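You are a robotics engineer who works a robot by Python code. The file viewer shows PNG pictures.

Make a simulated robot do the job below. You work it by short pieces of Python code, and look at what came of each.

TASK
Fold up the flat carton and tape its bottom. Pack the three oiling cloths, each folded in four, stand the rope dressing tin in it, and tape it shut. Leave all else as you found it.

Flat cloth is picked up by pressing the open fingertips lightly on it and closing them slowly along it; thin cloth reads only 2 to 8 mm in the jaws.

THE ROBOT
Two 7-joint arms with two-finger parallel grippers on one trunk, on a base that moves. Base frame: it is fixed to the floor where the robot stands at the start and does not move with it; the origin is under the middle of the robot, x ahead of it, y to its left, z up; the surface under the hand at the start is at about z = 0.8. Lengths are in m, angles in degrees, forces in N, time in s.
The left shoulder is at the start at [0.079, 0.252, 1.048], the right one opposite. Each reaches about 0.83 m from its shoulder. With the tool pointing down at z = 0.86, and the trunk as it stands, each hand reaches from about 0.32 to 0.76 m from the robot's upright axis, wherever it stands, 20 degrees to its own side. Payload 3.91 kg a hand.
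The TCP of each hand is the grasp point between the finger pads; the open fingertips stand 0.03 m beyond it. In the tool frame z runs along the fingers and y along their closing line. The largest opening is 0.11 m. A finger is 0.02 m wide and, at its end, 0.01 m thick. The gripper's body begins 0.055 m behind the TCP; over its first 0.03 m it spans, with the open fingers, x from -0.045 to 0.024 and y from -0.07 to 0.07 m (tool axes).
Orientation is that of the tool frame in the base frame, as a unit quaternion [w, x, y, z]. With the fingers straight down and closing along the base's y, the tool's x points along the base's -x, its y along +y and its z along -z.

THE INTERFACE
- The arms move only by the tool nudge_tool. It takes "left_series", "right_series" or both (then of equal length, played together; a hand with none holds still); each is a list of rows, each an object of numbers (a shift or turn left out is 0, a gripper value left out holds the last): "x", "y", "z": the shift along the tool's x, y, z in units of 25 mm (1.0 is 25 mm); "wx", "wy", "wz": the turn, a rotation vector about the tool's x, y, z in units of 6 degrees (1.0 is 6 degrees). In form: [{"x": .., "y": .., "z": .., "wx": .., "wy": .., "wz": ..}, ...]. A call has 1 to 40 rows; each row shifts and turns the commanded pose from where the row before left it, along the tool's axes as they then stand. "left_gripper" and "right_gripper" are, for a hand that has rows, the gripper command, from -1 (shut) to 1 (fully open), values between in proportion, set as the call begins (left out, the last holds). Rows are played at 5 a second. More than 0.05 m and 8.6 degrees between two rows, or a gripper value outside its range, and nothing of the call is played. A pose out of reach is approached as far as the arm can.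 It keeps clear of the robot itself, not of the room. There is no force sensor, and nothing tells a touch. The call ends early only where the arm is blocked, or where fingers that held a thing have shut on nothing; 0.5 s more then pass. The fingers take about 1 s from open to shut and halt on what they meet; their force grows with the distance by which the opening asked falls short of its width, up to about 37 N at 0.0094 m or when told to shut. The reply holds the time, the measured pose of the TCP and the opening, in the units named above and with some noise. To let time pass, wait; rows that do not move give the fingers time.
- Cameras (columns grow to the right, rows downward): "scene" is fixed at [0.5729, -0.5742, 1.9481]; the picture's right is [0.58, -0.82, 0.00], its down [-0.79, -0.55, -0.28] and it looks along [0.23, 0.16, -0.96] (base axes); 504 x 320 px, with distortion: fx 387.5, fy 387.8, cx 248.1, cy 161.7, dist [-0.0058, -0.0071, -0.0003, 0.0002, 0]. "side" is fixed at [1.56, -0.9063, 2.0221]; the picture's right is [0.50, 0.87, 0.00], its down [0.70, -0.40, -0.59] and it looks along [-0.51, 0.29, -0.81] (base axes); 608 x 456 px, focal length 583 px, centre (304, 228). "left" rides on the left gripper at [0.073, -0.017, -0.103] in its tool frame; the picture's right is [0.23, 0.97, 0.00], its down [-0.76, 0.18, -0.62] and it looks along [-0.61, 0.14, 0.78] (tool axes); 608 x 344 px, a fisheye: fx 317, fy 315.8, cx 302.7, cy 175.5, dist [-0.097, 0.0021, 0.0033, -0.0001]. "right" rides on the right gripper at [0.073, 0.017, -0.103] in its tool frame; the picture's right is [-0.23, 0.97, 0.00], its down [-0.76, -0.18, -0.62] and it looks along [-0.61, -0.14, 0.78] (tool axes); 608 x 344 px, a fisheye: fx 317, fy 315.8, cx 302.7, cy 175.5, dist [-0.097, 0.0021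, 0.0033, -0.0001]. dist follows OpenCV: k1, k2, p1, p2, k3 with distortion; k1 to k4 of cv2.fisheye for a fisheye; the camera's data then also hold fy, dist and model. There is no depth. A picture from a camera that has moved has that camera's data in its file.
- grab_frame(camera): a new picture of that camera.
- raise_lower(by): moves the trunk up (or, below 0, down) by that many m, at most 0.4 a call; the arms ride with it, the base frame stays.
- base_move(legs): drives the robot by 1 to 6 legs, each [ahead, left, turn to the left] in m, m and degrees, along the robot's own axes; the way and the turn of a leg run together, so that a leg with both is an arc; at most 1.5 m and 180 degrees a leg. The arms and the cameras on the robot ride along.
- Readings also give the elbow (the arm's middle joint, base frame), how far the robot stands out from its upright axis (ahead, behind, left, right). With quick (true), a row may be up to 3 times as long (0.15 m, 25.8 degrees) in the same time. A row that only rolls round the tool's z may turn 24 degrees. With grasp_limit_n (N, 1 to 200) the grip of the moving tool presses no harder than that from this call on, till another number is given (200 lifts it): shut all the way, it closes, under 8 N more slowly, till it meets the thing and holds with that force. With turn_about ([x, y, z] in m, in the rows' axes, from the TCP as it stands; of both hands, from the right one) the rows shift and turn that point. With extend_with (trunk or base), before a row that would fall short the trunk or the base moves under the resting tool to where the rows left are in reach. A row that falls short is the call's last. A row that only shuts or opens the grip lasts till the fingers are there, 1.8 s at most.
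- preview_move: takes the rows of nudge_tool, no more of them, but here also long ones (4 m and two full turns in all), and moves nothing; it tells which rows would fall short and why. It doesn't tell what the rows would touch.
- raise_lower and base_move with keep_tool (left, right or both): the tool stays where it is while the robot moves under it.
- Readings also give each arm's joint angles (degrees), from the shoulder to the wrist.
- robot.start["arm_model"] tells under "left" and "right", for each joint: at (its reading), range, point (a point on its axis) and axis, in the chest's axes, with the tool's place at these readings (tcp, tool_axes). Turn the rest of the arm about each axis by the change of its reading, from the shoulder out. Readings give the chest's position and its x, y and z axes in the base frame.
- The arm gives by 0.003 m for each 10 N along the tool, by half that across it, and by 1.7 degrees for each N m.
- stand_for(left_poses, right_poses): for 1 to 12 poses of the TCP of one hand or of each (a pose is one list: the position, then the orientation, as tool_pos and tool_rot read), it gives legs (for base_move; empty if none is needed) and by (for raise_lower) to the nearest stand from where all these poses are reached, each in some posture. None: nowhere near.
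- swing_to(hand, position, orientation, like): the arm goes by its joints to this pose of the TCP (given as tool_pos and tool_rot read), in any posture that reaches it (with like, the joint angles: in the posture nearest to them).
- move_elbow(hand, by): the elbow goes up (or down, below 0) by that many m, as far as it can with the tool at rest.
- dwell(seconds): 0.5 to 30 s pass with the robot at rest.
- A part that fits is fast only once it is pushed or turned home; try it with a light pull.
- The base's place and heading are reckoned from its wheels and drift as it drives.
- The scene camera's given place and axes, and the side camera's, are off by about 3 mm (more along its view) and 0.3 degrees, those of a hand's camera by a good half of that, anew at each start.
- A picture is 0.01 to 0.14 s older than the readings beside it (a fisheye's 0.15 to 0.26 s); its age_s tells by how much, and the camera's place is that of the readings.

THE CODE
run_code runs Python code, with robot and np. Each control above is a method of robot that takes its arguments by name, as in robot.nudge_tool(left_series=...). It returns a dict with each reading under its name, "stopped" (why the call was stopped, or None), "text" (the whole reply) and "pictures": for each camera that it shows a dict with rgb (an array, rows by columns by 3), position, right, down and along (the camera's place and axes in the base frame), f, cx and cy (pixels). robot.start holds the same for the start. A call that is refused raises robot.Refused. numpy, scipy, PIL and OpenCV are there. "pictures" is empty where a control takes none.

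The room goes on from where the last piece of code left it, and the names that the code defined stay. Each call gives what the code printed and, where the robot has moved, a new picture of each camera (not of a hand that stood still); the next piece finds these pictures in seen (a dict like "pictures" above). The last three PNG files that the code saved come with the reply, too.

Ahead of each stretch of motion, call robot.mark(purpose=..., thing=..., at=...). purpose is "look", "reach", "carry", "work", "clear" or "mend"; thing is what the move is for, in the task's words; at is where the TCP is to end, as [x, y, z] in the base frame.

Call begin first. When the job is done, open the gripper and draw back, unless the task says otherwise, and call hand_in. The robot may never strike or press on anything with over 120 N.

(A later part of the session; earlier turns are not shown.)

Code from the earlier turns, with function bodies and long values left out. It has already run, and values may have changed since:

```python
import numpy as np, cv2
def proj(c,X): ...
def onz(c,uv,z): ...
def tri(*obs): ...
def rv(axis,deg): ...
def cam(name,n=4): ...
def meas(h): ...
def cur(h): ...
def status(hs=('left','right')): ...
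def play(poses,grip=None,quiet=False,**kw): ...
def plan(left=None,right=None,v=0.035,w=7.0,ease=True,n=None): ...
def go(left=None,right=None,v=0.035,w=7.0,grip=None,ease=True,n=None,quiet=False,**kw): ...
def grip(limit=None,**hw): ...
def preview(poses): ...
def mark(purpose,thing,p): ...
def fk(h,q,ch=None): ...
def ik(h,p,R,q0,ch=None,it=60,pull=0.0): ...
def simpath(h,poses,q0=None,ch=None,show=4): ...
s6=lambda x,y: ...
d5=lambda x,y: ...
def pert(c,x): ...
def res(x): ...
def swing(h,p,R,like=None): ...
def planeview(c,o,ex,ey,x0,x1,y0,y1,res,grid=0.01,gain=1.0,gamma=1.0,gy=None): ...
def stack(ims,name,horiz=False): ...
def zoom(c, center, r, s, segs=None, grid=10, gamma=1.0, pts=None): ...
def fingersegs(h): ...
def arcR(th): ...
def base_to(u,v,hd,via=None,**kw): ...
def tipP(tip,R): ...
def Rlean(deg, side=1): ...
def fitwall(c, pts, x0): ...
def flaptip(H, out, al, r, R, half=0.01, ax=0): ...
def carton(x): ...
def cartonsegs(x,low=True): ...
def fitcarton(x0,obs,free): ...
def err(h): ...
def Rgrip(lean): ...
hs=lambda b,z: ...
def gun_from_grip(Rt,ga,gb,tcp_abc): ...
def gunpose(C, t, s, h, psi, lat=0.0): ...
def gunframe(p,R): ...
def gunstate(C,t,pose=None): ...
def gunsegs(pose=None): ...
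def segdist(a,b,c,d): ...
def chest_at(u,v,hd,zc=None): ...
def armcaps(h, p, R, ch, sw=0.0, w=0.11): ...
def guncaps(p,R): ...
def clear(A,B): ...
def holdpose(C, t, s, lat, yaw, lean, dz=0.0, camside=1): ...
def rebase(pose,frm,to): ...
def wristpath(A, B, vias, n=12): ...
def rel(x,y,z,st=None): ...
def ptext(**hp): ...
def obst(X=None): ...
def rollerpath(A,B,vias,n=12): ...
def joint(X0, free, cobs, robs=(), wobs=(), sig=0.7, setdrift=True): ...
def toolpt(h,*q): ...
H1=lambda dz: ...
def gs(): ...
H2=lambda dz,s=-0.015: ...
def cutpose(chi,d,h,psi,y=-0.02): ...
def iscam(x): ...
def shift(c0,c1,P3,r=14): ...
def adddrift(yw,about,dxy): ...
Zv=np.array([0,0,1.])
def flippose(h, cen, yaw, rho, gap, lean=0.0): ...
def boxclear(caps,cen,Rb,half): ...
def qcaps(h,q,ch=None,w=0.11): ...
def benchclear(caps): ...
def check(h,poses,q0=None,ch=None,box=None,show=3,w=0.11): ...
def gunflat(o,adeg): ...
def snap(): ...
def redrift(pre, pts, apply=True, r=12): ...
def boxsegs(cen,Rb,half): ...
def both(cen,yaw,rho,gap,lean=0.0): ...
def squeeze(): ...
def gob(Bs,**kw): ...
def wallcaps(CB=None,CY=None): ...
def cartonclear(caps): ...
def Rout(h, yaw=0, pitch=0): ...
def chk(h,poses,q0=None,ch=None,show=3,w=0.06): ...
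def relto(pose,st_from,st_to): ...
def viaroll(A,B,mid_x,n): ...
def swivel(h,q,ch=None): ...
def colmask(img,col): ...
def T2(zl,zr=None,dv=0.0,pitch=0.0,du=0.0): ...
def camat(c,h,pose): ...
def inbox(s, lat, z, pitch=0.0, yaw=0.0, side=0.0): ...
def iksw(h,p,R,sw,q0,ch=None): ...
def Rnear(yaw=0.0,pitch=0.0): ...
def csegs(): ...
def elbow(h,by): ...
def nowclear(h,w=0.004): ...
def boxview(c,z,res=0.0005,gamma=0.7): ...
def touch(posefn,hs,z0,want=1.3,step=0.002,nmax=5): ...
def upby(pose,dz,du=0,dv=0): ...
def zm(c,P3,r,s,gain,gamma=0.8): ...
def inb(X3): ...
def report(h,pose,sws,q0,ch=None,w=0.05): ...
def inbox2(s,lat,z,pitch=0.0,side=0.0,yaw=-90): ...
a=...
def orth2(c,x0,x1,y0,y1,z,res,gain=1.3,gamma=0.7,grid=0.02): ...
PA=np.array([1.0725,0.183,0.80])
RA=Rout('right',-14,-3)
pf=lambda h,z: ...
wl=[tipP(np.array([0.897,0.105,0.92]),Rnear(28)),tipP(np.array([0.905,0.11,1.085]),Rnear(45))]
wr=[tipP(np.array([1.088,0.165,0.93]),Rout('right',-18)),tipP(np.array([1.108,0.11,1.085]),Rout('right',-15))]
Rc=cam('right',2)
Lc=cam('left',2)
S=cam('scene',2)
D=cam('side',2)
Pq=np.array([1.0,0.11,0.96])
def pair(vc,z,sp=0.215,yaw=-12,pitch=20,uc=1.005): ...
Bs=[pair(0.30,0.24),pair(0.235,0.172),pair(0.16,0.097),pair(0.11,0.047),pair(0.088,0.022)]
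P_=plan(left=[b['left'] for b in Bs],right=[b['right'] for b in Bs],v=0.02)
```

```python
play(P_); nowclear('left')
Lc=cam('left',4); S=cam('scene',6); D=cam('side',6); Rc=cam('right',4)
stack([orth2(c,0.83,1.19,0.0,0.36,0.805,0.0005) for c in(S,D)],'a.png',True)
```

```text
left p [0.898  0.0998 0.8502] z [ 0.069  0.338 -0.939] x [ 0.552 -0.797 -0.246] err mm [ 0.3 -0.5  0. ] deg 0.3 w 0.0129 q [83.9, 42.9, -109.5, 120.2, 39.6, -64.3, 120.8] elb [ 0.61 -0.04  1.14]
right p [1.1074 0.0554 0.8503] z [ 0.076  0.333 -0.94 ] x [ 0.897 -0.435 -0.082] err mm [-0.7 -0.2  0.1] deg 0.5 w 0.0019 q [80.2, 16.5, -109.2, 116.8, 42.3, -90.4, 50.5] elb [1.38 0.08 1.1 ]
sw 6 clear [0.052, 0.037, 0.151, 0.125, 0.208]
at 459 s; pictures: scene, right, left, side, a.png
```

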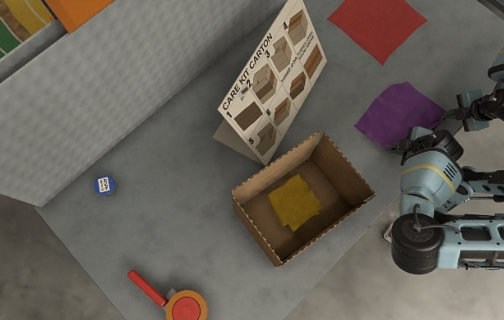

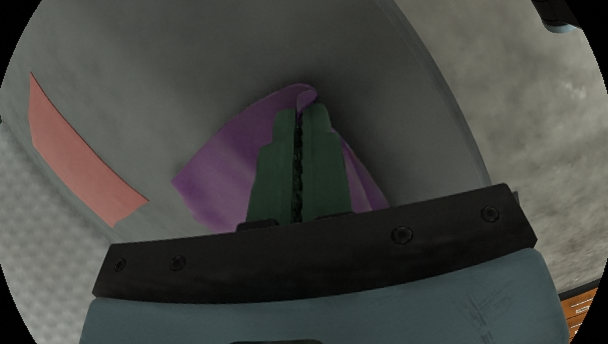

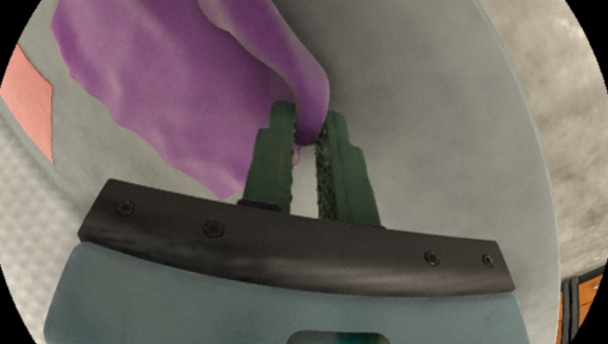

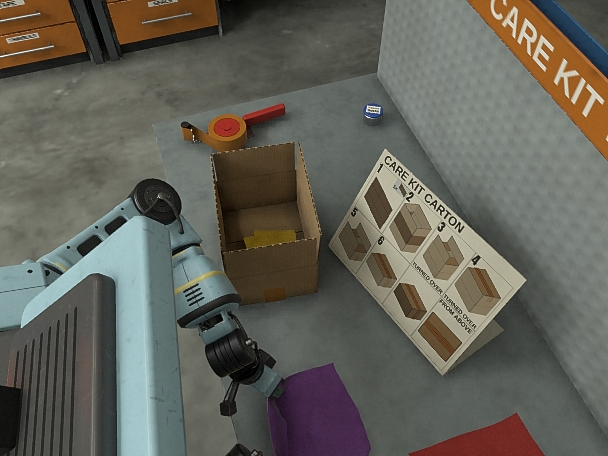

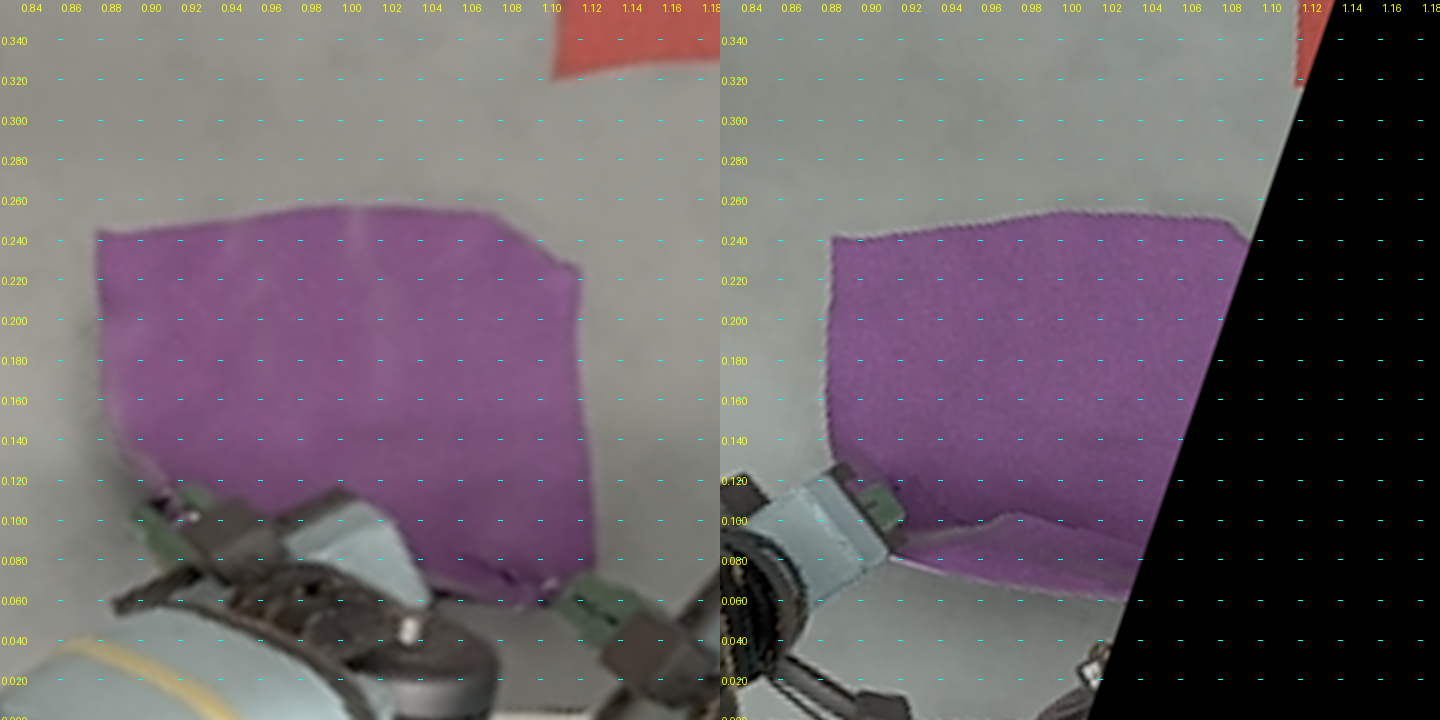

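```python
import inspect
status()
```

```text
left p [0.898  0.0998 0.8502] z [ 0.069  0.338 -0.939] x [ 0.552 -0.797 -0.246] err mm [ 0.3 -0.5  0. ] deg 0.3 w 0.0129 q [83.9, 42.9, -109.5, 120.2, 39.6, -64.3, 120.8] elb [ 0.61 -0.04  1.14]
right p [1.1074 0.0554 0.8503] z [ 0.076  0.333 -0.94 ] x [ 0.897 -0.435 -0.082] err mm [-0.7 -0.2  0.1] deg 0.5 w 0.0019 q [80.2, 16.5, -109.2, 116.8, 42.3, -90.4, 50.5] elb [1.38 0.08 1.1 ]
at 459 s; pictures: none, as the robot has not moved
```

```python
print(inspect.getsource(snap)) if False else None
S=snap()
print(type(S), S.keys() if hasattr(S,'keys') else None)
from PIL import Image
a=orth2(S['scene'],0.80,1.40,-0.02,0.62,0.803,0.0008)
print(type(a))
```

```text
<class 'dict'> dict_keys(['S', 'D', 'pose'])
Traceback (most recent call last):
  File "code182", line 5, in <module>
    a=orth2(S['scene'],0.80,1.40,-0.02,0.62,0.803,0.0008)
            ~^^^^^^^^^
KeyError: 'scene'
at 459 s; pictures: none, as the robot has not moved
```

```python
import dis
a=orth2(S['S'],0.80,1.40,-0.02,0.62,0.803,0.001)
b=orth2(S['D'],0.80,1.40,-0.02,0.62,0.803,0.001)
print(type(a))
stack([a,b],'a.png',True)
L=cam('left',3); R=cam('right',3)
def toim(c,gain=1.3,gamma=0.7,s=1.5):
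    x=np.clip(np.asarray(c['rgb'],float)/255*gain,0,1)**gamma
    im=Image.fromarray((x*255).astype(np.uint8))
    return im.resize((int(im.width*s),int(im.height*s)),Image.LANCZOS)
stack([toim(L),toim(R)],'b.png')
stack([toim(S['S'],1.1,0.8,1.8),toim(S['D'],1.1,0.8,1.5)],'c.png')
```

```text
<class 'PIL.Image.Image'>
at 459 s; pictures: a.png, b.png, c.png
```

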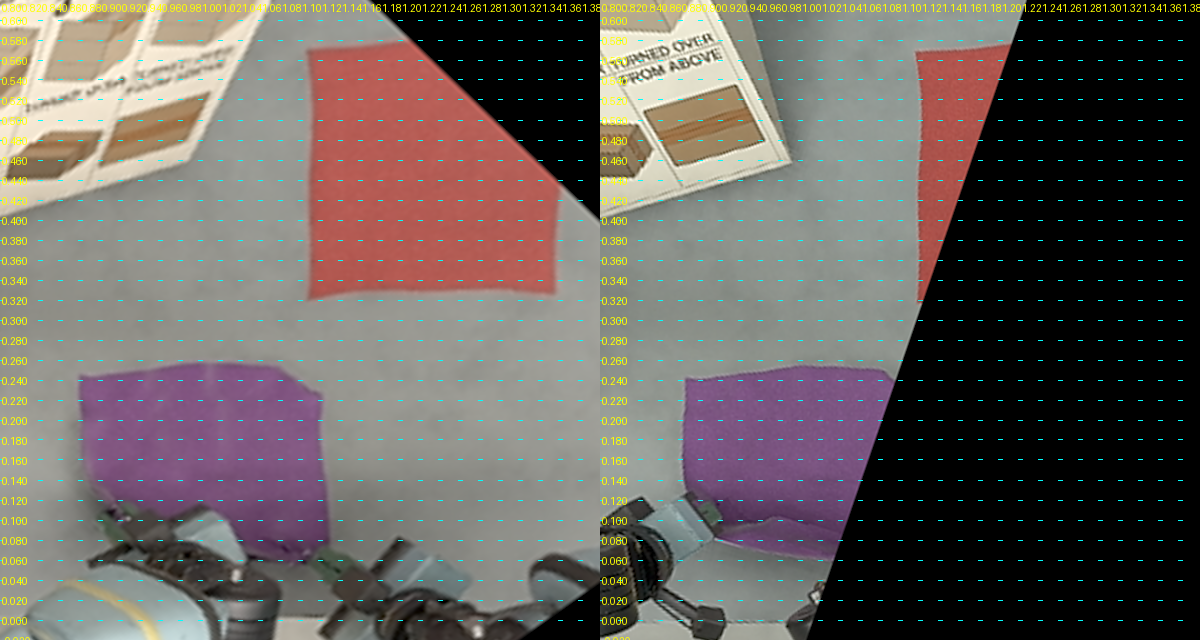

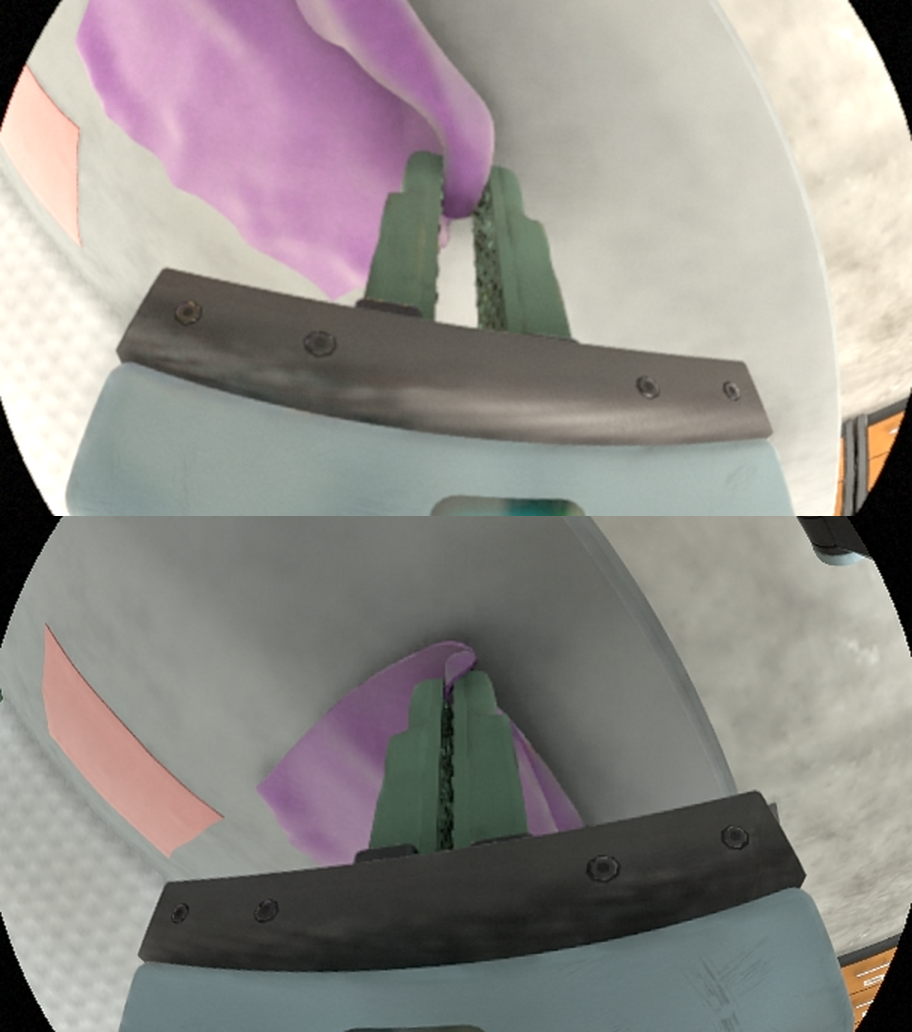

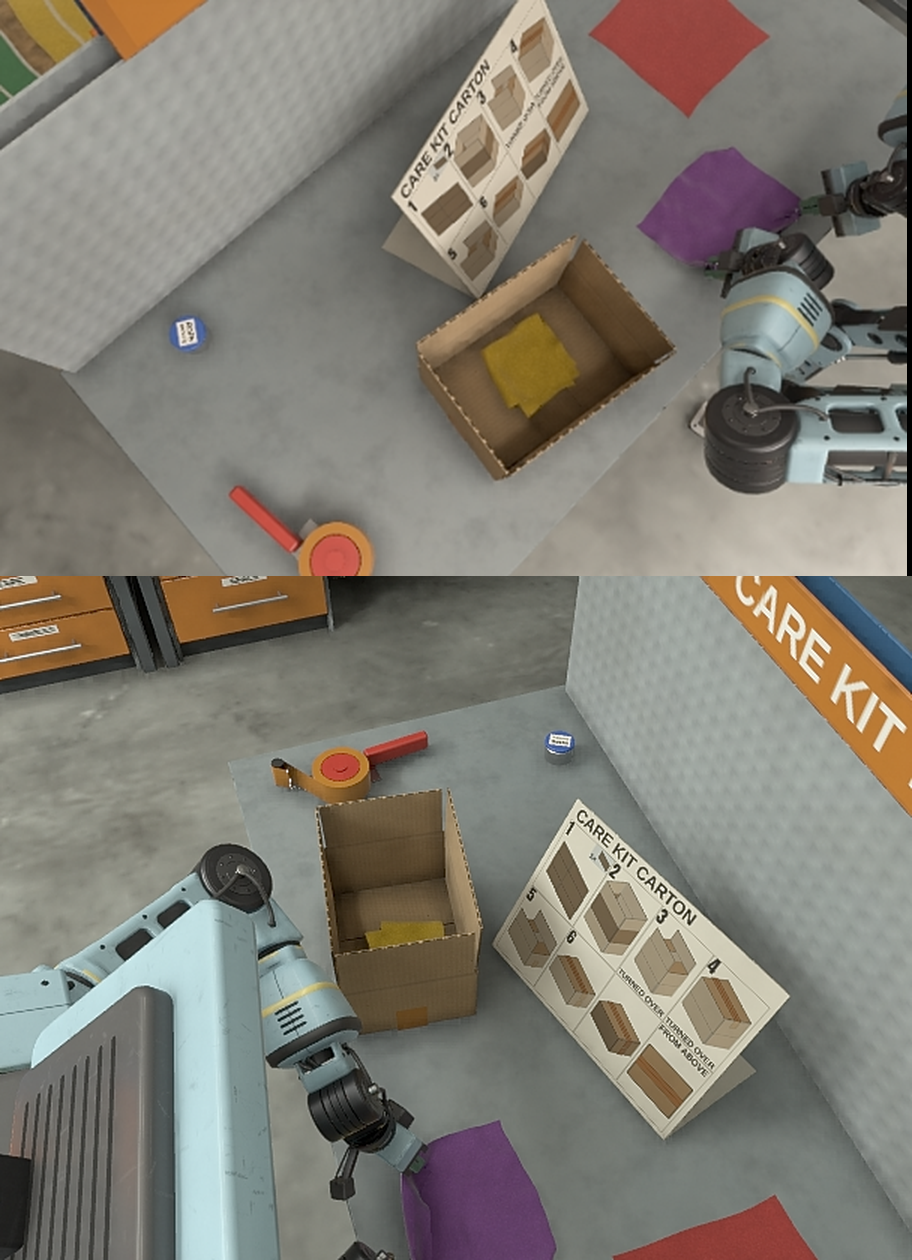

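```python
def crop(c,P3,r,s,gain=1.6,gamma=0.8):
    p=proj(c,np.array(P3,float)); p=np.asarray(p).ravel()
    x=np.clip(np.asarray(c['rgb'],float)/255*gain,0,1)**gamma
    im=Image.fromarray((x*255).astype(np.uint8))
    im=im.crop((int(p[0]-r),int(p[1]-r*0.75),int(p[0]+r),int(p[1]+r*0.75)))
    return im.resize((int(im.width*s),int(im.height*s)),Image.BICUBIC)
stack([crop(S['S'],[1.0,0.13,0.81],60,6,2.0),crop(S['D'],[0.95,0.12,0.81],60,6,2.0)],'a.png',True)
stack([toim(L,1.0,1.2,2.0)],'b.png')
stack([toim(R,1.5,1.0,2.0)],'c.png')
```

```text
at 459 s; pictures: a.png, b.png, c.png
```

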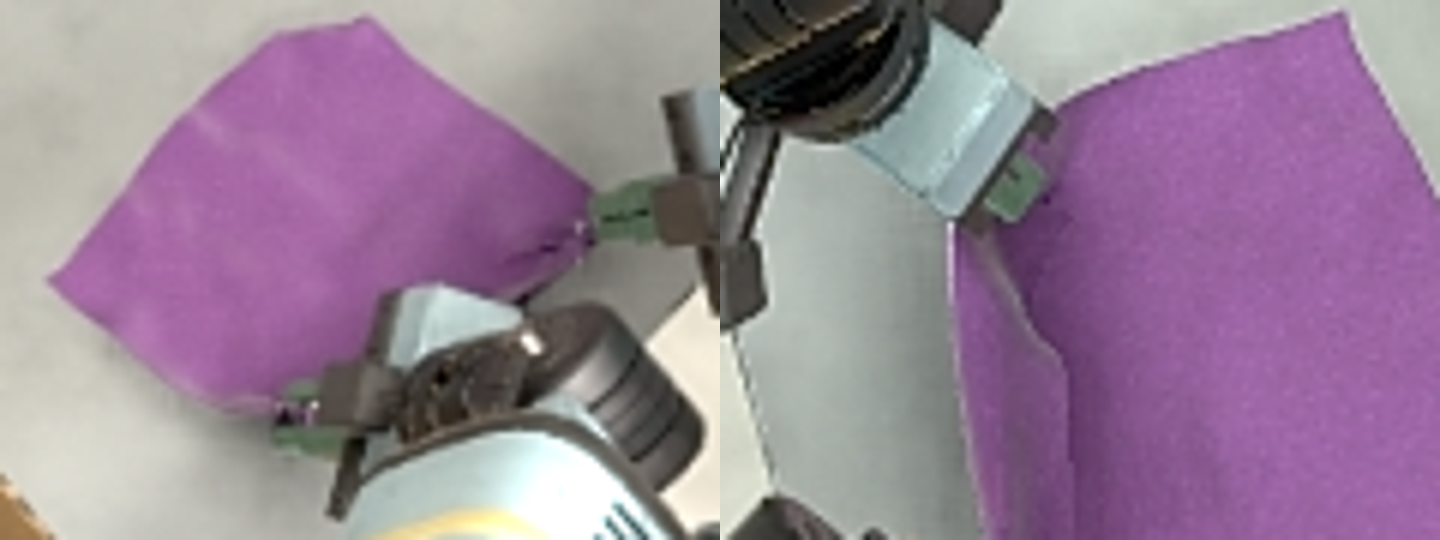

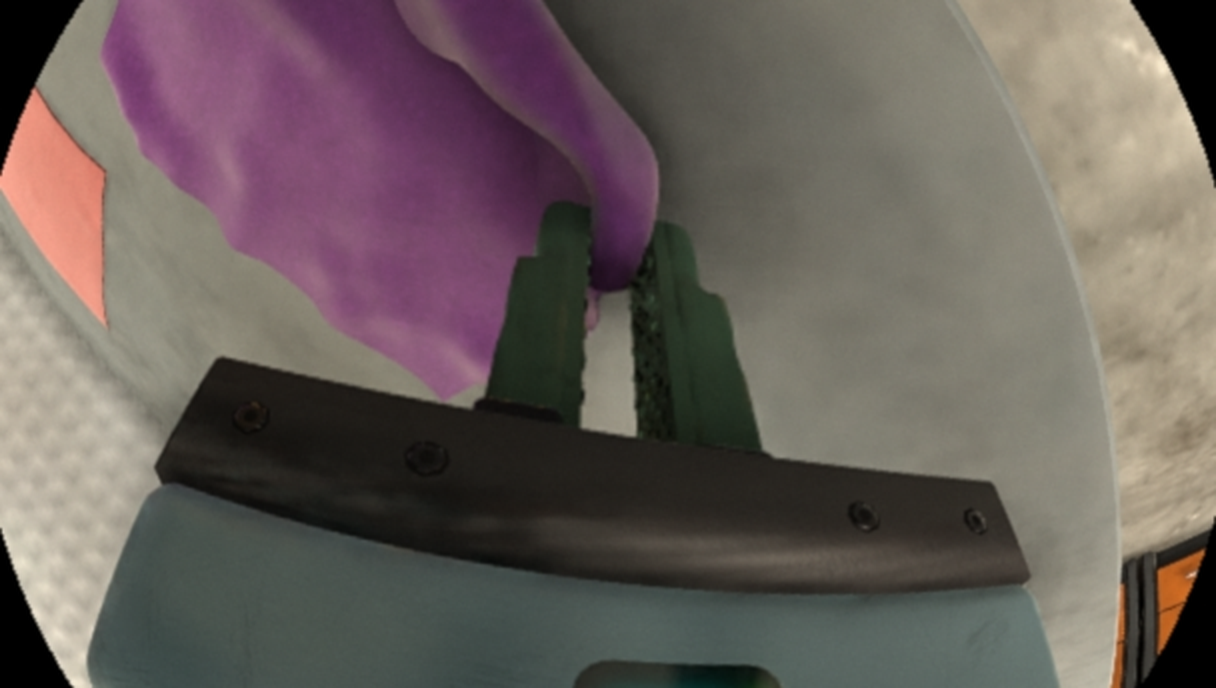

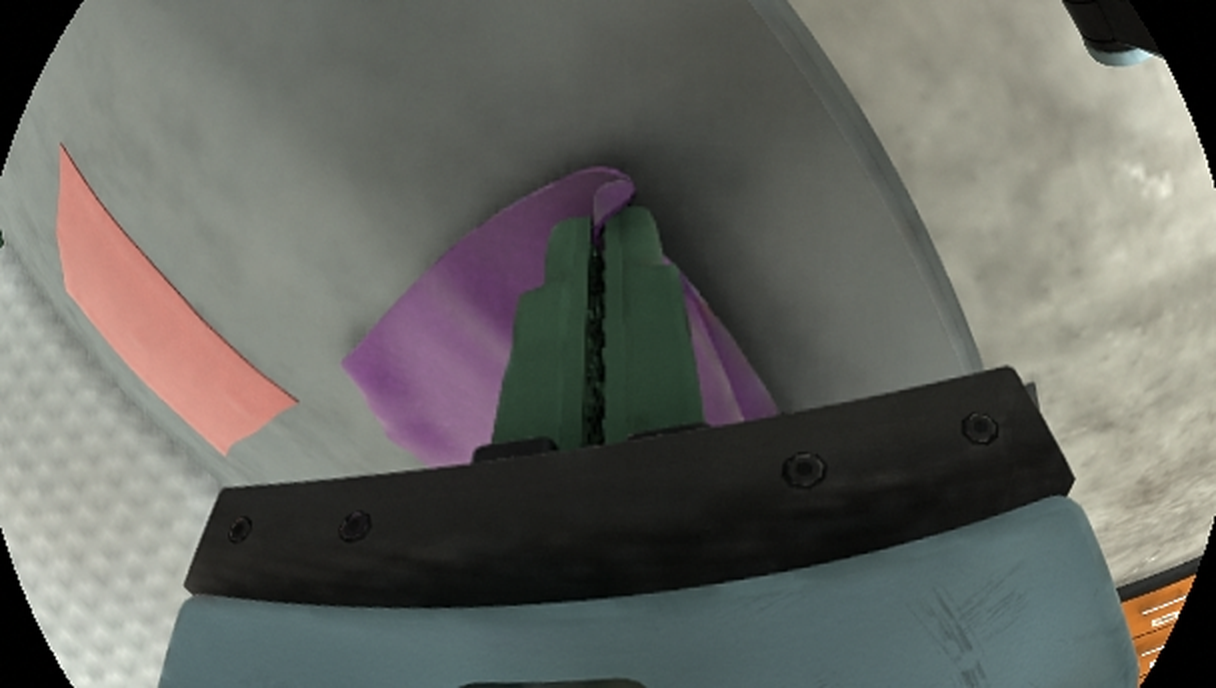

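```python
pl,Rl=cur('left')
print(pl,Rl)
tgt=(pl+np.array([0.0,-0.02,0.085]),Rl)
mark('clear','purple oiling cloth',tgt[0])
grip(200,left=0.04)
ok=go(left=[tgt],v=0.03)
S=snap(); L=cam('left',3); R=cam('right',3)
stack([crop(S['S'],[1.0,0.13,0.81],60,6,2.0),crop(S['D'],[0.95,0.12,0.81],60,6,2.0)],'a.png',True)
stack([toim(L,1.0,1.2,1.6),toim(R,1.5,1.0,1.6)],'b.png')
```

```text
[0.8977 0.1003 0.8502] [[ 0.5535 -0.8298  0.0711]
 [-0.797  -0.5029  0.3345]
 [-0.2418 -0.2418 -0.9397]]
left p [0.898  0.0999 0.8501] z [ 0.07   0.335 -0.94 ] x [ 0.553 -0.797 -0.243] err mm [ 0.3 -0.4 -0.1] deg 0.1 w 0.0399 q [83.9, 42.9, -109.5, 120.2, 39.7, -64.3, 120.8] elb [ 0.61 -0.04  1.14]
left p [0.8976 0.0801 0.9348] z [ 0.07   0.335 -0.94 ] x [ 0.553 -0.797 -0.243] err mm [-0.1 -0.2 -0.4] deg 0.1 w 0.0399 q [93.1, 47.1, -106.2, 132.6, 49.0, -72.3, 121.8] elb [ 0.59 -0.04  1.19]
at 461 s; pictures: scene, left, side, a.png, b.png
```

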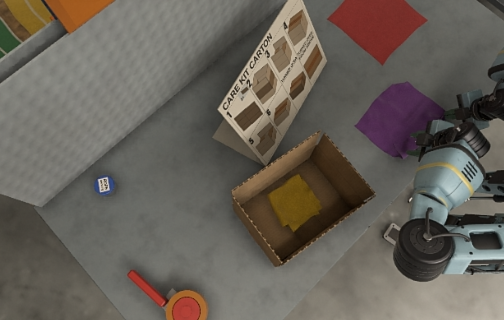

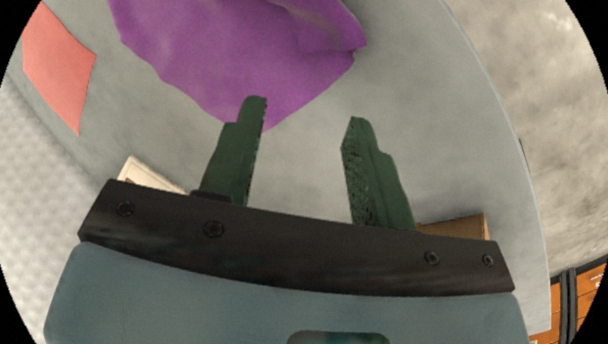

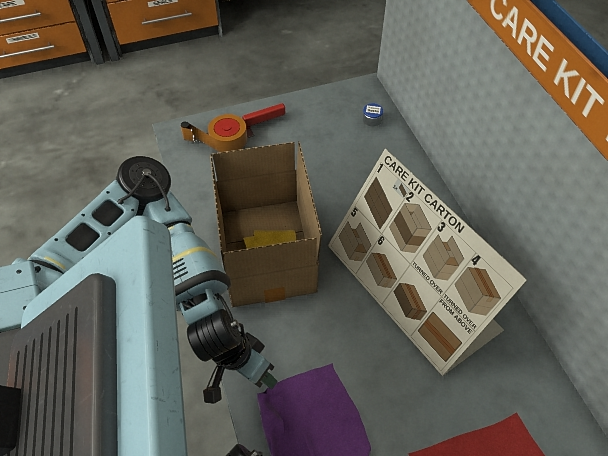

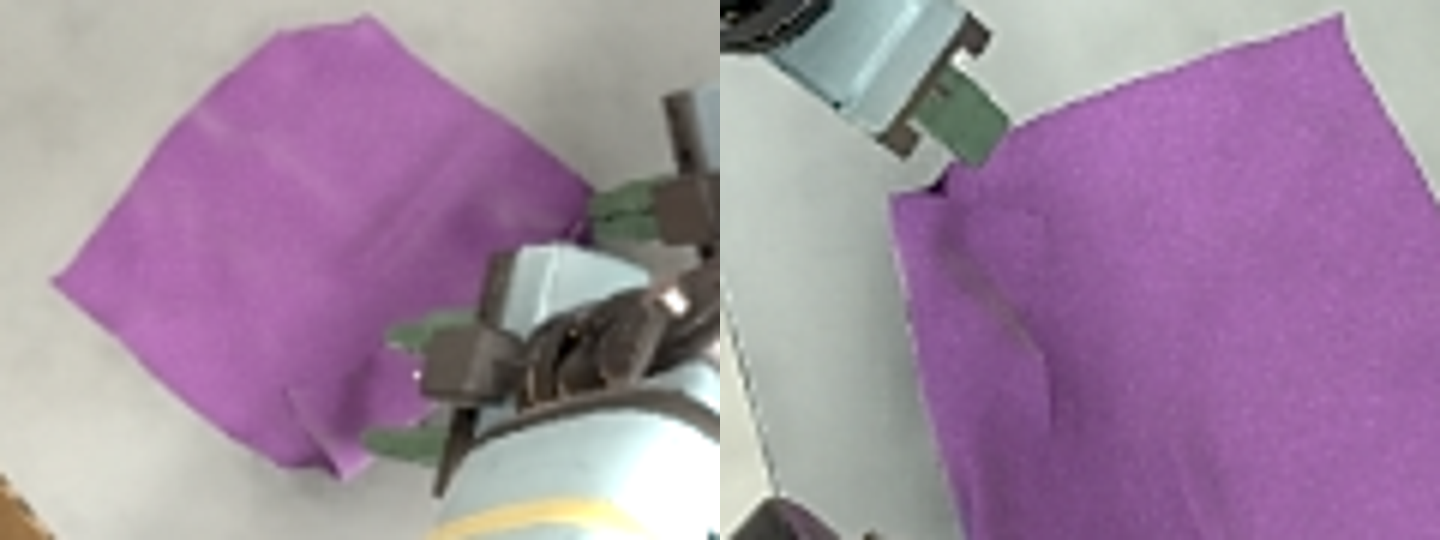

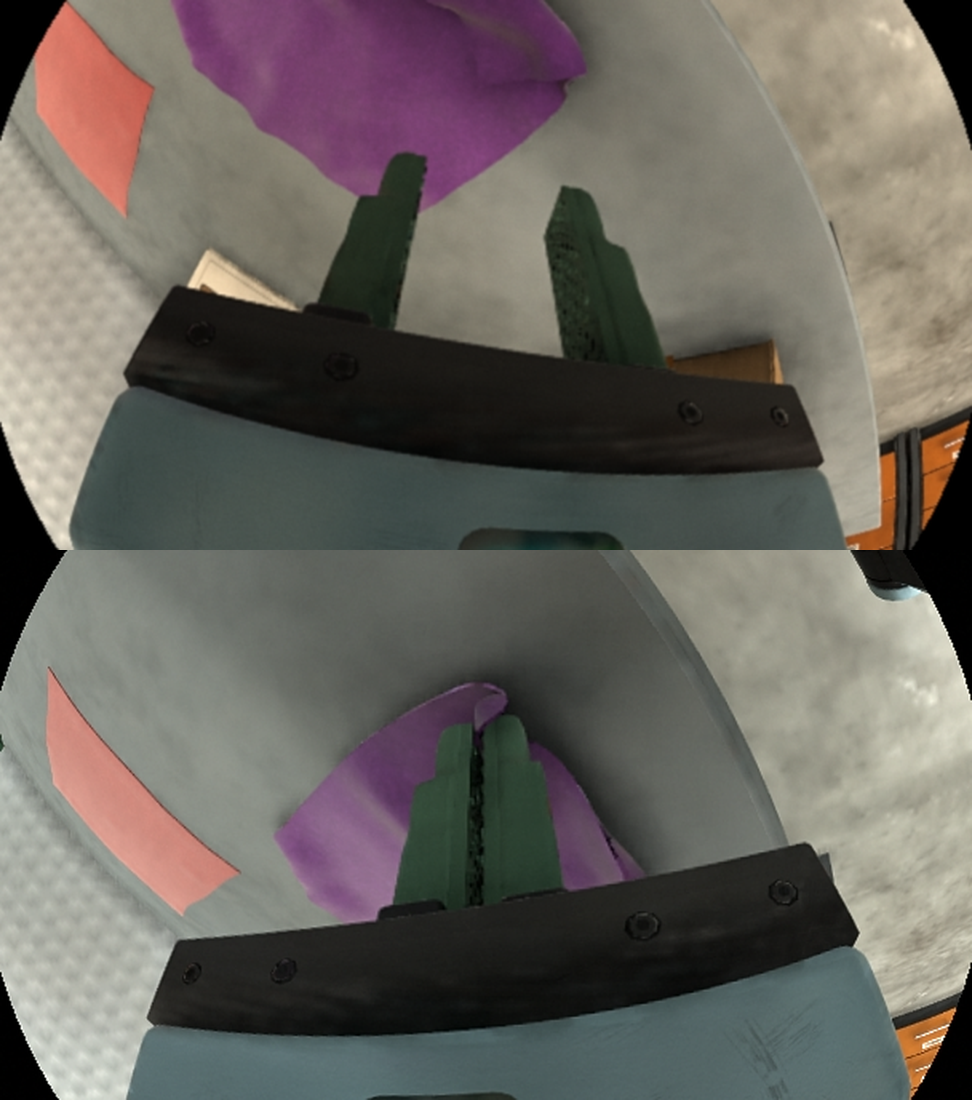

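```python
def enh(im,lo=2,hi=98,mask=True):
    x=np.asarray(im,float)
    m=(x[...,0]>x[...,1]*1.25)&(x[...,2]>x[...,1]*1.25)
    g=x.mean(-1)
    a,b=np.percentile(g[m],[lo,hi])
    y=np.clip((g-a)/(b-a),0,1)
    out=np.stack([y,y,y],-1)*255
    out[~m]=[40,90,40]
    return Image.fromarray(out.astype(np.uint8))
Sx=cam('scene',16); Dx=cam('side',16); L=cam('left',10)
stack([enh(crop(Sx,[0.95,0.12,0.81],40,9,1.0)),enh(crop(Dx,[0.95,0.12,0.81],45,8,1.0))],'a.png',True)
stack([enh(toim(L,1.0,1.0,3.0).crop((500,0,1300,450)).resize((1440,810)))],'b.png')
print(proj(Sx,np.array([0.95,0.12,0.81])),proj(Dx,np.array([0.95,0.12,0.81])))
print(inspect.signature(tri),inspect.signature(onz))
```

```text
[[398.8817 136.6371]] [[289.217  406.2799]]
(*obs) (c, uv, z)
at 461 s; pictures: a.png, b.png
```

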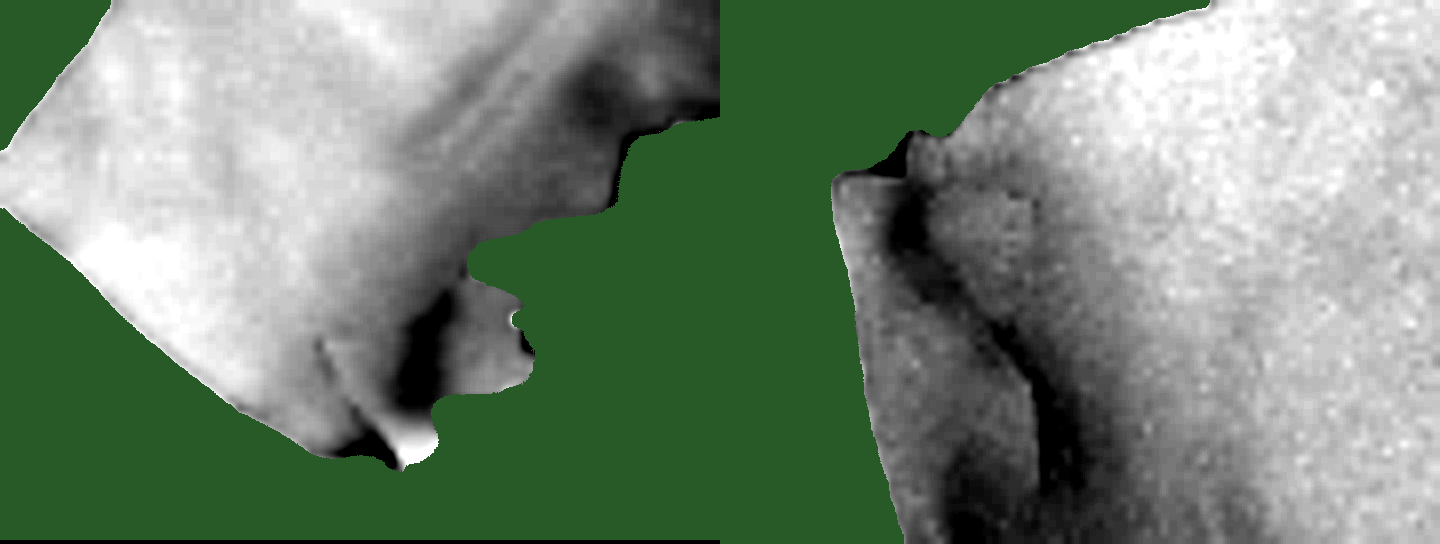

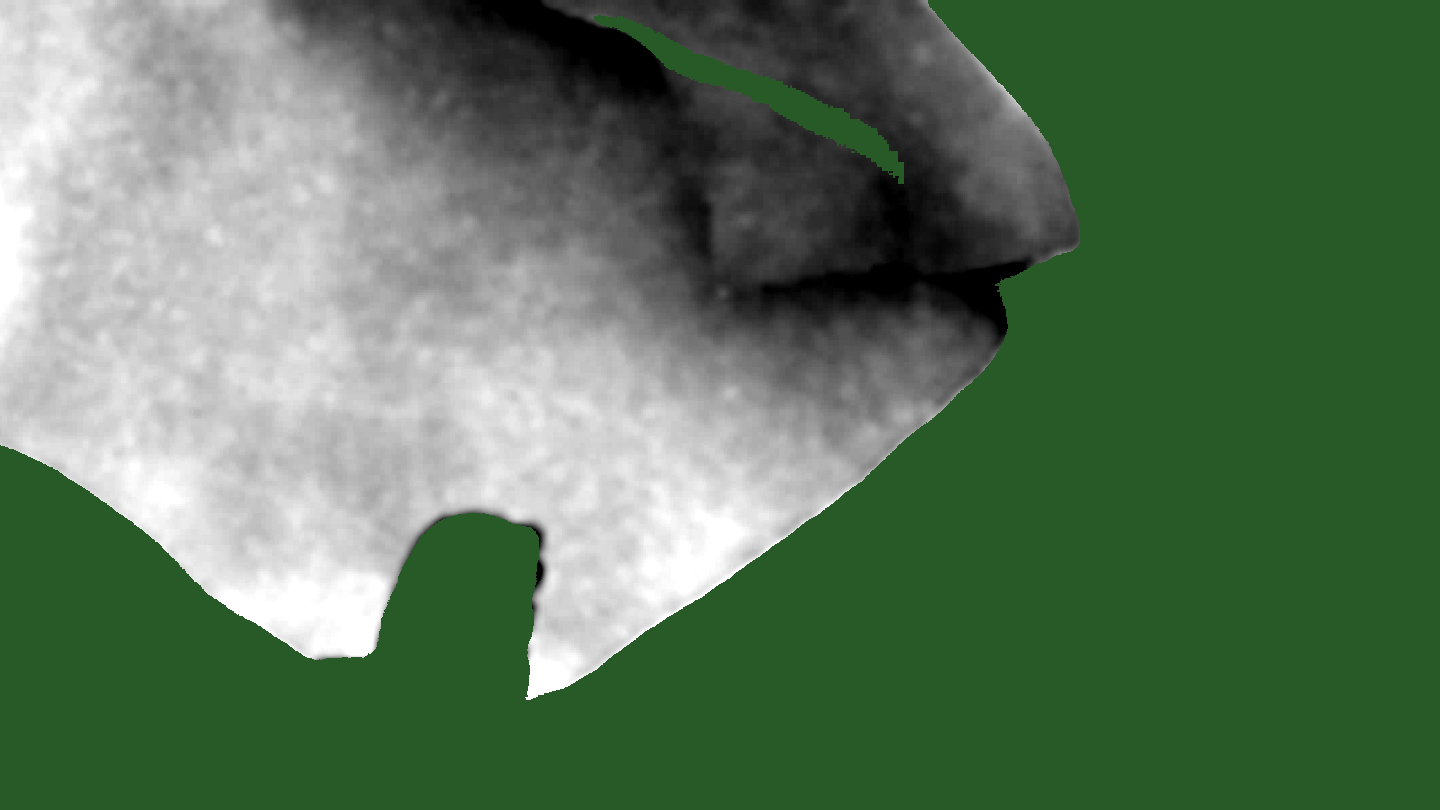

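```python
def sx(x,y): return (358+x/9-0.5, 106+y/9-0.5)
def dx(x,y): return (244+(x-720)/8-0.5, 372+y/8-0.5)
def lx(x,y): return ((500+x/1.8)/3-0.5, (y/1.8)/3-0.5)
for nm,s_,d_,l_ in [('corner',(315,338),(1035,198),(718,295)),('arch',(400,468),(835,180),(1075,245)),('base',(325,456),(915,130),(1005,330)),('ridge',(455,290),(1030,385),(590,15))]:
    print(nm, tri((Sx,sx(*s_)),(Dx,dx(*d_)),(L,lx(*l_))), tri((Sx,sx(*s_)),(Dx,dx(*d_))))
```

```text
corner (array([0.9193, 0.1185, 0.8108]), np.float64(0.007220880222152708)) (array([0.9228, 0.1173, 0.8029]), np.float64(0.0027272378626796634))
arch (array([0.8996, 0.0689, 0.8197]), np.float64(0.007834957258010072)) (array([0.9037, 0.0674, 0.8109]), np.float64(0.002405925893161377))
base (array([0.8904, 0.0908, 0.8088]), np.float64(0.005736471360377347)) (array([0.8935, 0.0898, 0.8014]), np.float64(2.581390218409144e-05))
ridge (array([0.9651, 0.0995, 0.8113]), np.float64(0.008929061678221847)) (array([0.9705, 0.0978, 0.8055]), np.float64(0.0001439671339026567))
at 461 s; pictures: none, as the robot has not moved
```

```python
R=cam('right',8)
import cv2
def mask_col(c,kind):
    x=np.asarray(c['rgb'],float)
    r,g,b=x[...,0],x[...,1],x[...,2]
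    if kind=='red': return (r>g*1.3)&(r>b*1.3)&(g<b*1.25)
    if kind=='purple': return (r>g*1.2)&(b>g*1.2)
def outline(c,kind,z=0.802):
    m=mask_col(c,kind).astype(np.uint8)
    cs,_=cv2.findContours(m,cv2.RETR_EXTERNAL,cv2.CHAIN_APPROX_NONE)
    out=[]
    for k in cs:
        if cv2.contourArea(k)<300: continue
        out.append(np.array([np.asarray(onz(c,tuple(p[0].astype(float)),z)).ravel() for p in k]))
    return out
from PIL import ImageDraw
def plotout(sets,x0,x1,y0,y1,res=0.0005,name='a.png',marks=()):
    im=Image.new('RGB',(int((x1-x0)/res),int((y1-y0)/res)),(20,20,20)); d=ImageDraw.Draw(im)
    f=lambda p:((p[0]-x0)/res,(y1-p[1])/res)
    for g in np.arange(np.ceil(x0/0.02)*0.02,x1,0.02):
        d.line([f((g,y0)),f((g,y1))],fill=(55,55,55)); d.text((f((g,y1))[0]+1,2),'%.2f'%g,fill=(255,255,0))
    for g in np.arange(np.ceil(y0/0.02)*0.02,y1,0.02):
        d.line([f((x0,g)),f((x1,g))],fill=(55,55,55)); d.text((2,f((x0,g))[1]),'%.2f'%g,fill=(255,255,0))
    for outs,col in sets:
        for o in outs:
            for p in o:
                q=f(p); d.ellipse([q[0]-1,q[1]-1,q[0]+1,q[1]+1],fill=col)
    for p in marks:
        q=f(p); d.ellipse([q[0]-4,q[1]-4,q[0]+4,q[1]+4],outline=(255,255,0))
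    im.save(name); return im
sets=[]
for c,col in [(Sx,(255,255,255)),(Dx,(120,120,255)),(L,(0,255,0)),(R,(255,80,80))]:
    sets.append((outline(c,'red')+outline(c,'purple'),col))
plotout(sets,0.84,1.42,0.0,0.62,0.0006)
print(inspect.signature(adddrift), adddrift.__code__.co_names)
```

```text
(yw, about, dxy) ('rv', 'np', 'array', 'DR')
at 461 s; pictures: a.png
```

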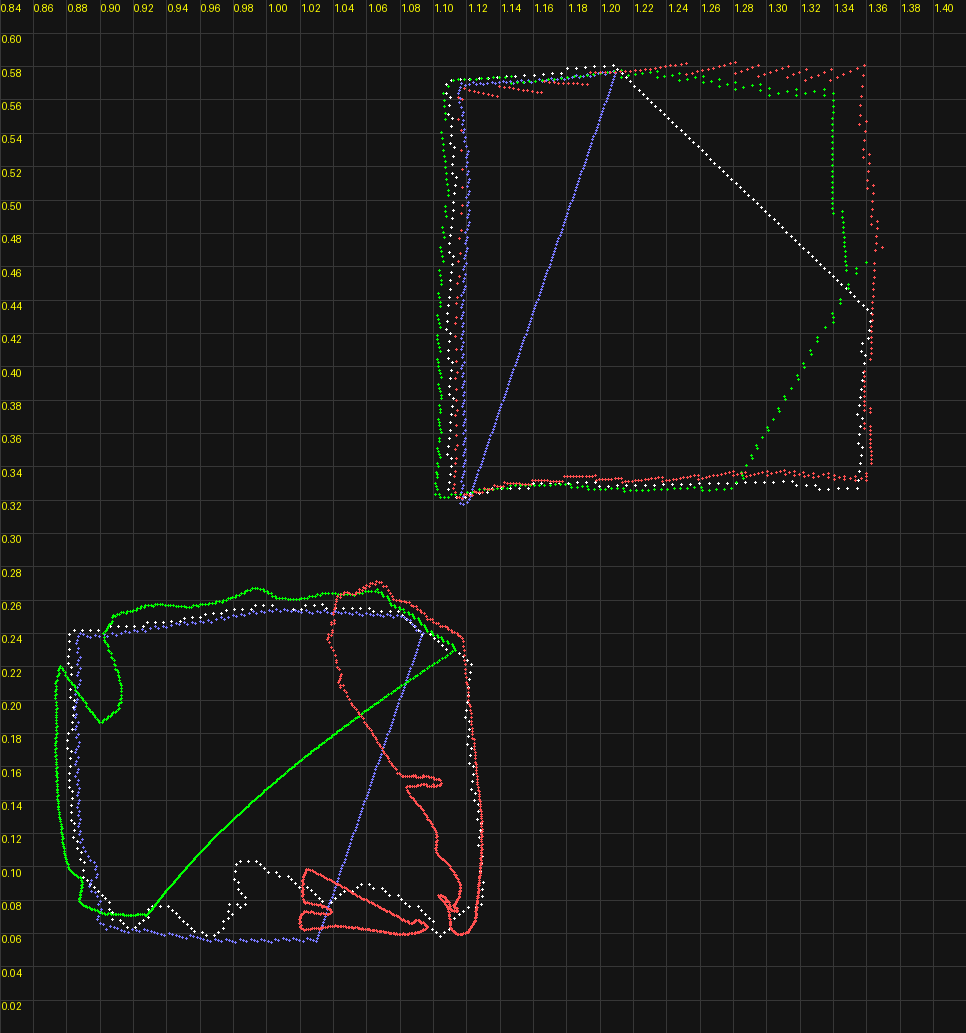

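```python
print(onz(L,lx(718,295),0.804), onz(L,lx(1075,245),0.812), onz(L,lx(590,15),0.807))
def LP(u,v,z,yaw=0,pitch=0):
    return tipP(np.array([u,v,0.8+z]),Rnear(yaw,pitch))
print(LP(0.92,0.10,0.03))
path=[LP(0.922,0.102,0.035),LP(0.922,0.102,0.005),LP(0.91,0.11,0.06),LP(0.905,0.15,0.11,0,-8),LP(0.895,0.22,0.03,0,-15)]
check('left',path)
pr,Rr=cur('right')
print(pr,Rr, Rout('right',-15-12,20))
```

```text
[0.9128 0.1268 0.804 ] [0.8907 0.0755 0.812 ] [0.9573 0.1057 0.807 ]
(array([0.92, 0.1 , 0.86]), array([[ 0., -1.,  0.],
       [-1.,  0.,  0.],
       [ 0.,  0., -1.]]))
l 0 [  92.   33. -110.  109.   72.  -69.   76.] card 0.292 bench 0.035  
l 3 [ 94.  40. -98. 106.  84. -72.  62.] card 0.267 bench 0.101  
l 4 [ 84.  34. -95.  81.  88. -62.  41.] card 0.170 bench 0.014  
[1.108  0.0556 0.8502] [[ 0.8943 -0.4419  0.0711]
 [-0.4387 -0.834   0.3345]
 [-0.0885 -0.3304 -0.9397]] [[ 0.891  -0.4266  0.1553]
 [-0.454  -0.8373  0.3047]
 [ 0.     -0.342  -0.9397]]
at 461 s; pictures: none, as the robot has not moved
```

```python
P=LP(0.92,0.107,0.022)
mark('reach','purple oiling cloth',LP(0.92,0.107,0.005)[0])
ok=go(left=[LP(0.915,0.10,0.06,10,3),P],v=0.025,grip={'left':0.05})
L=cam('left',8)
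im=toim(L,1.0,1.0,2.0)
stack([im,enh(im)],'b.png')
```

```text
left p [0.9206 0.1061 0.8517] z [-0.     0.003 -1.   ] x [-0.003 -1.    -0.003] err mm [ 0.6 -0.9 -0.3] deg 0.3 w 0.0498 q [91.4, 32.2, -111.4, 107.0, 71.3, -67.2, 75.2] elb [0.66 0.01 1.17]
at 463 s; pictures: scene, left, side, b.png
```

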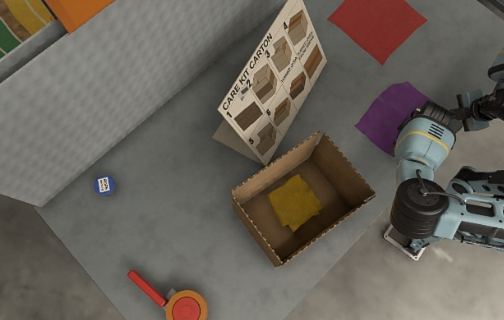

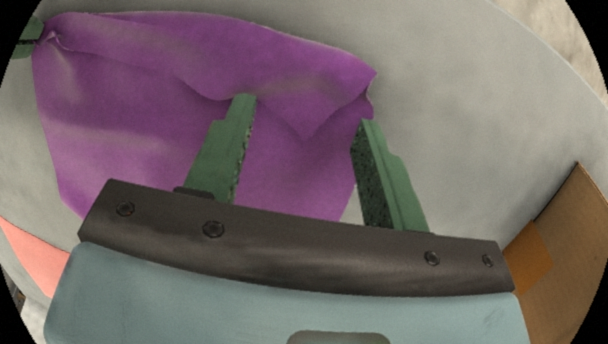

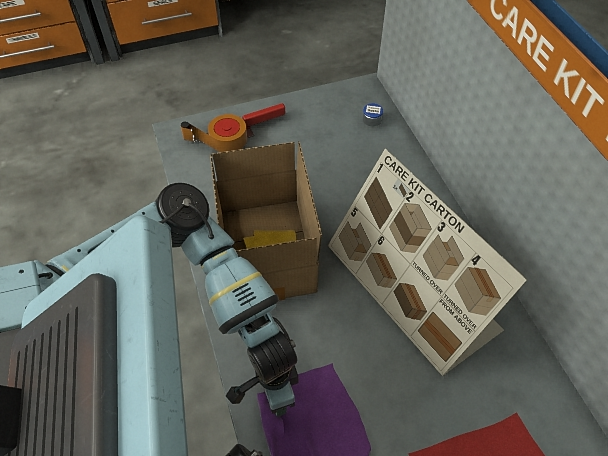

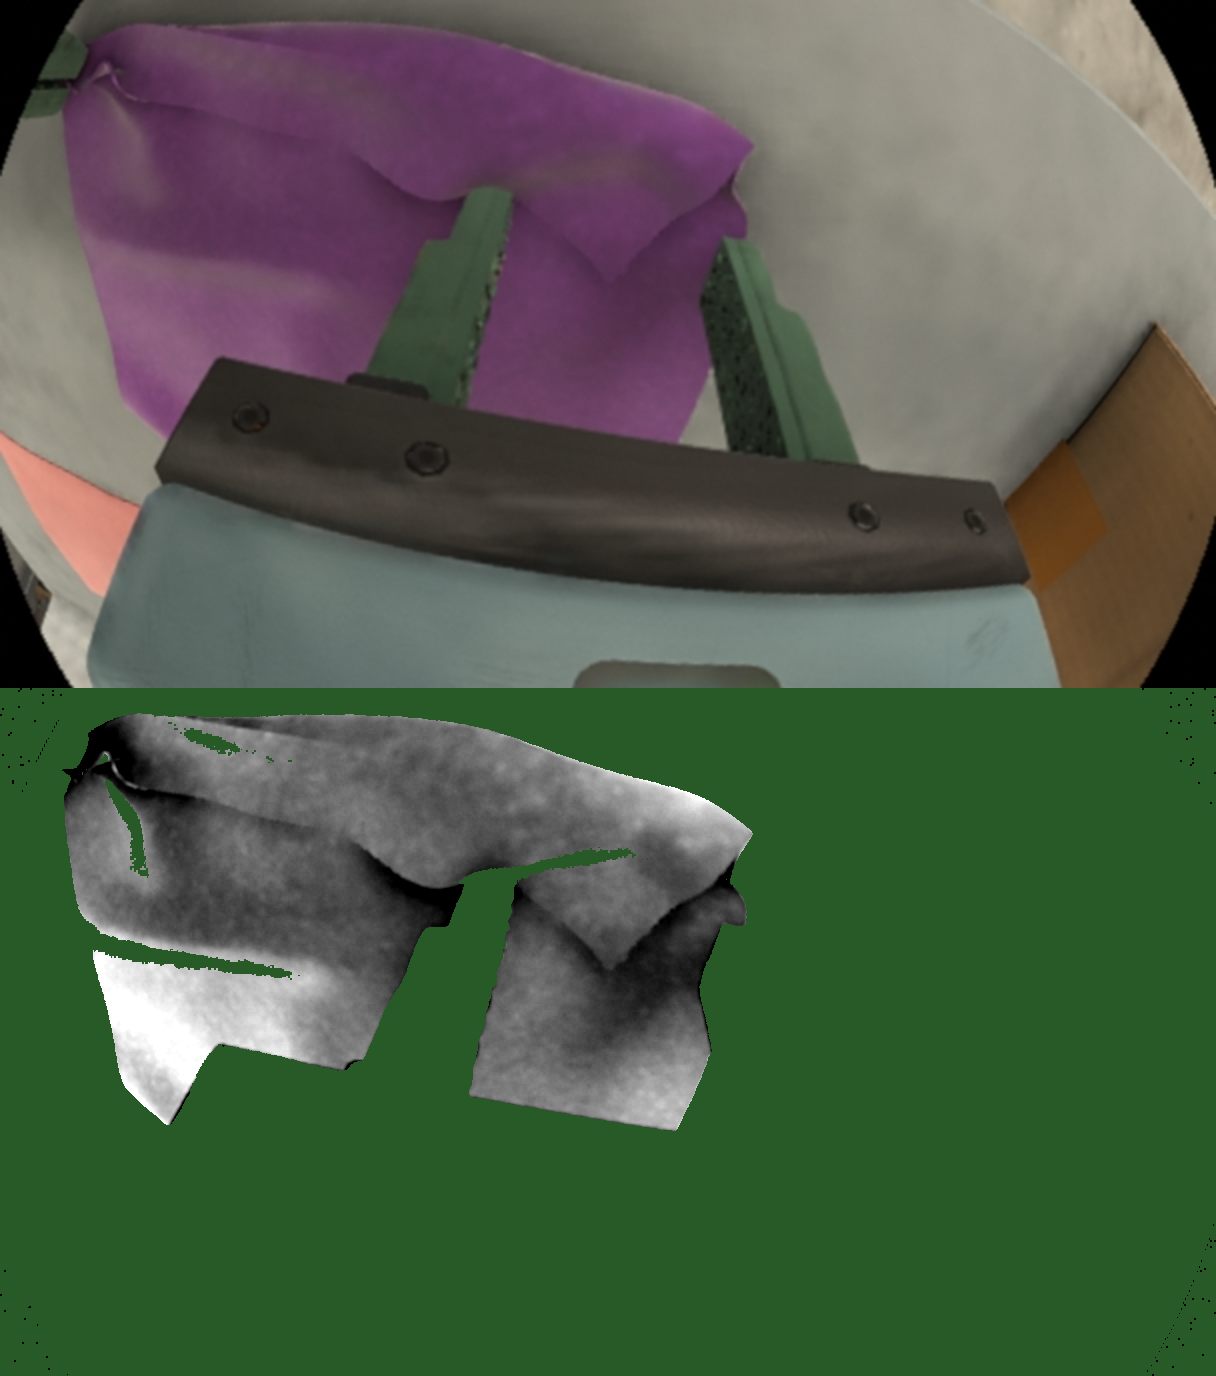

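```python
for nm,p in [('corner',(610,280)),('e1',(515,200)),('ridge',(440,200)),('e2',(355,155)),('e3',(150,100)),('arch',(752,147)),('base',(745,215)),('le',(690,210))]:
    print(nm,onz(L,(p[0]/2-0.25,p[1]/2-0.25),0.806))
def foot(c,pose,w,z=None,s=2.0,im=None,col=(255,255,0)):
    p,Rm=pose
    d=ImageDraw.Draw(im)
    for sg in (-1,1):
        pts=[p+Rm@np.array([x,sg*y,0.03]) for x,y in [(-0.01,w/2),(0.01,w/2),(0.01,w/2+0.01),(-0.01,w/2+0.01)]]
        uv=np.asarray(proj(c,np.array(pts)))
        d.polygon([tuple((q+0.5)*s) for q in uv],outline=col)
    return im
im=toim(L,1.3,1.0,2.0)
foot(L,LP(0.917,0.100,0.006),0.05,im=im)
foot(L,meas('left'),0.05,im=im,col=(0,255,255))
im.save('b.png')
```

```text
corner [0.9159 0.1247 0.806 ]
e1 [0.9456 0.1058 0.806 ]
ridge [0.9656 0.1094 0.806 ]
e2 [0.9911 0.0995 0.806 ]
e3 [1.0686 0.0851 0.806 ]
arch [0.8902 0.0767 0.806 ]
base [0.8857 0.096  0.806 ]
le [0.9005 0.0985 0.806 ]
at 463 s; pictures: b.png
```

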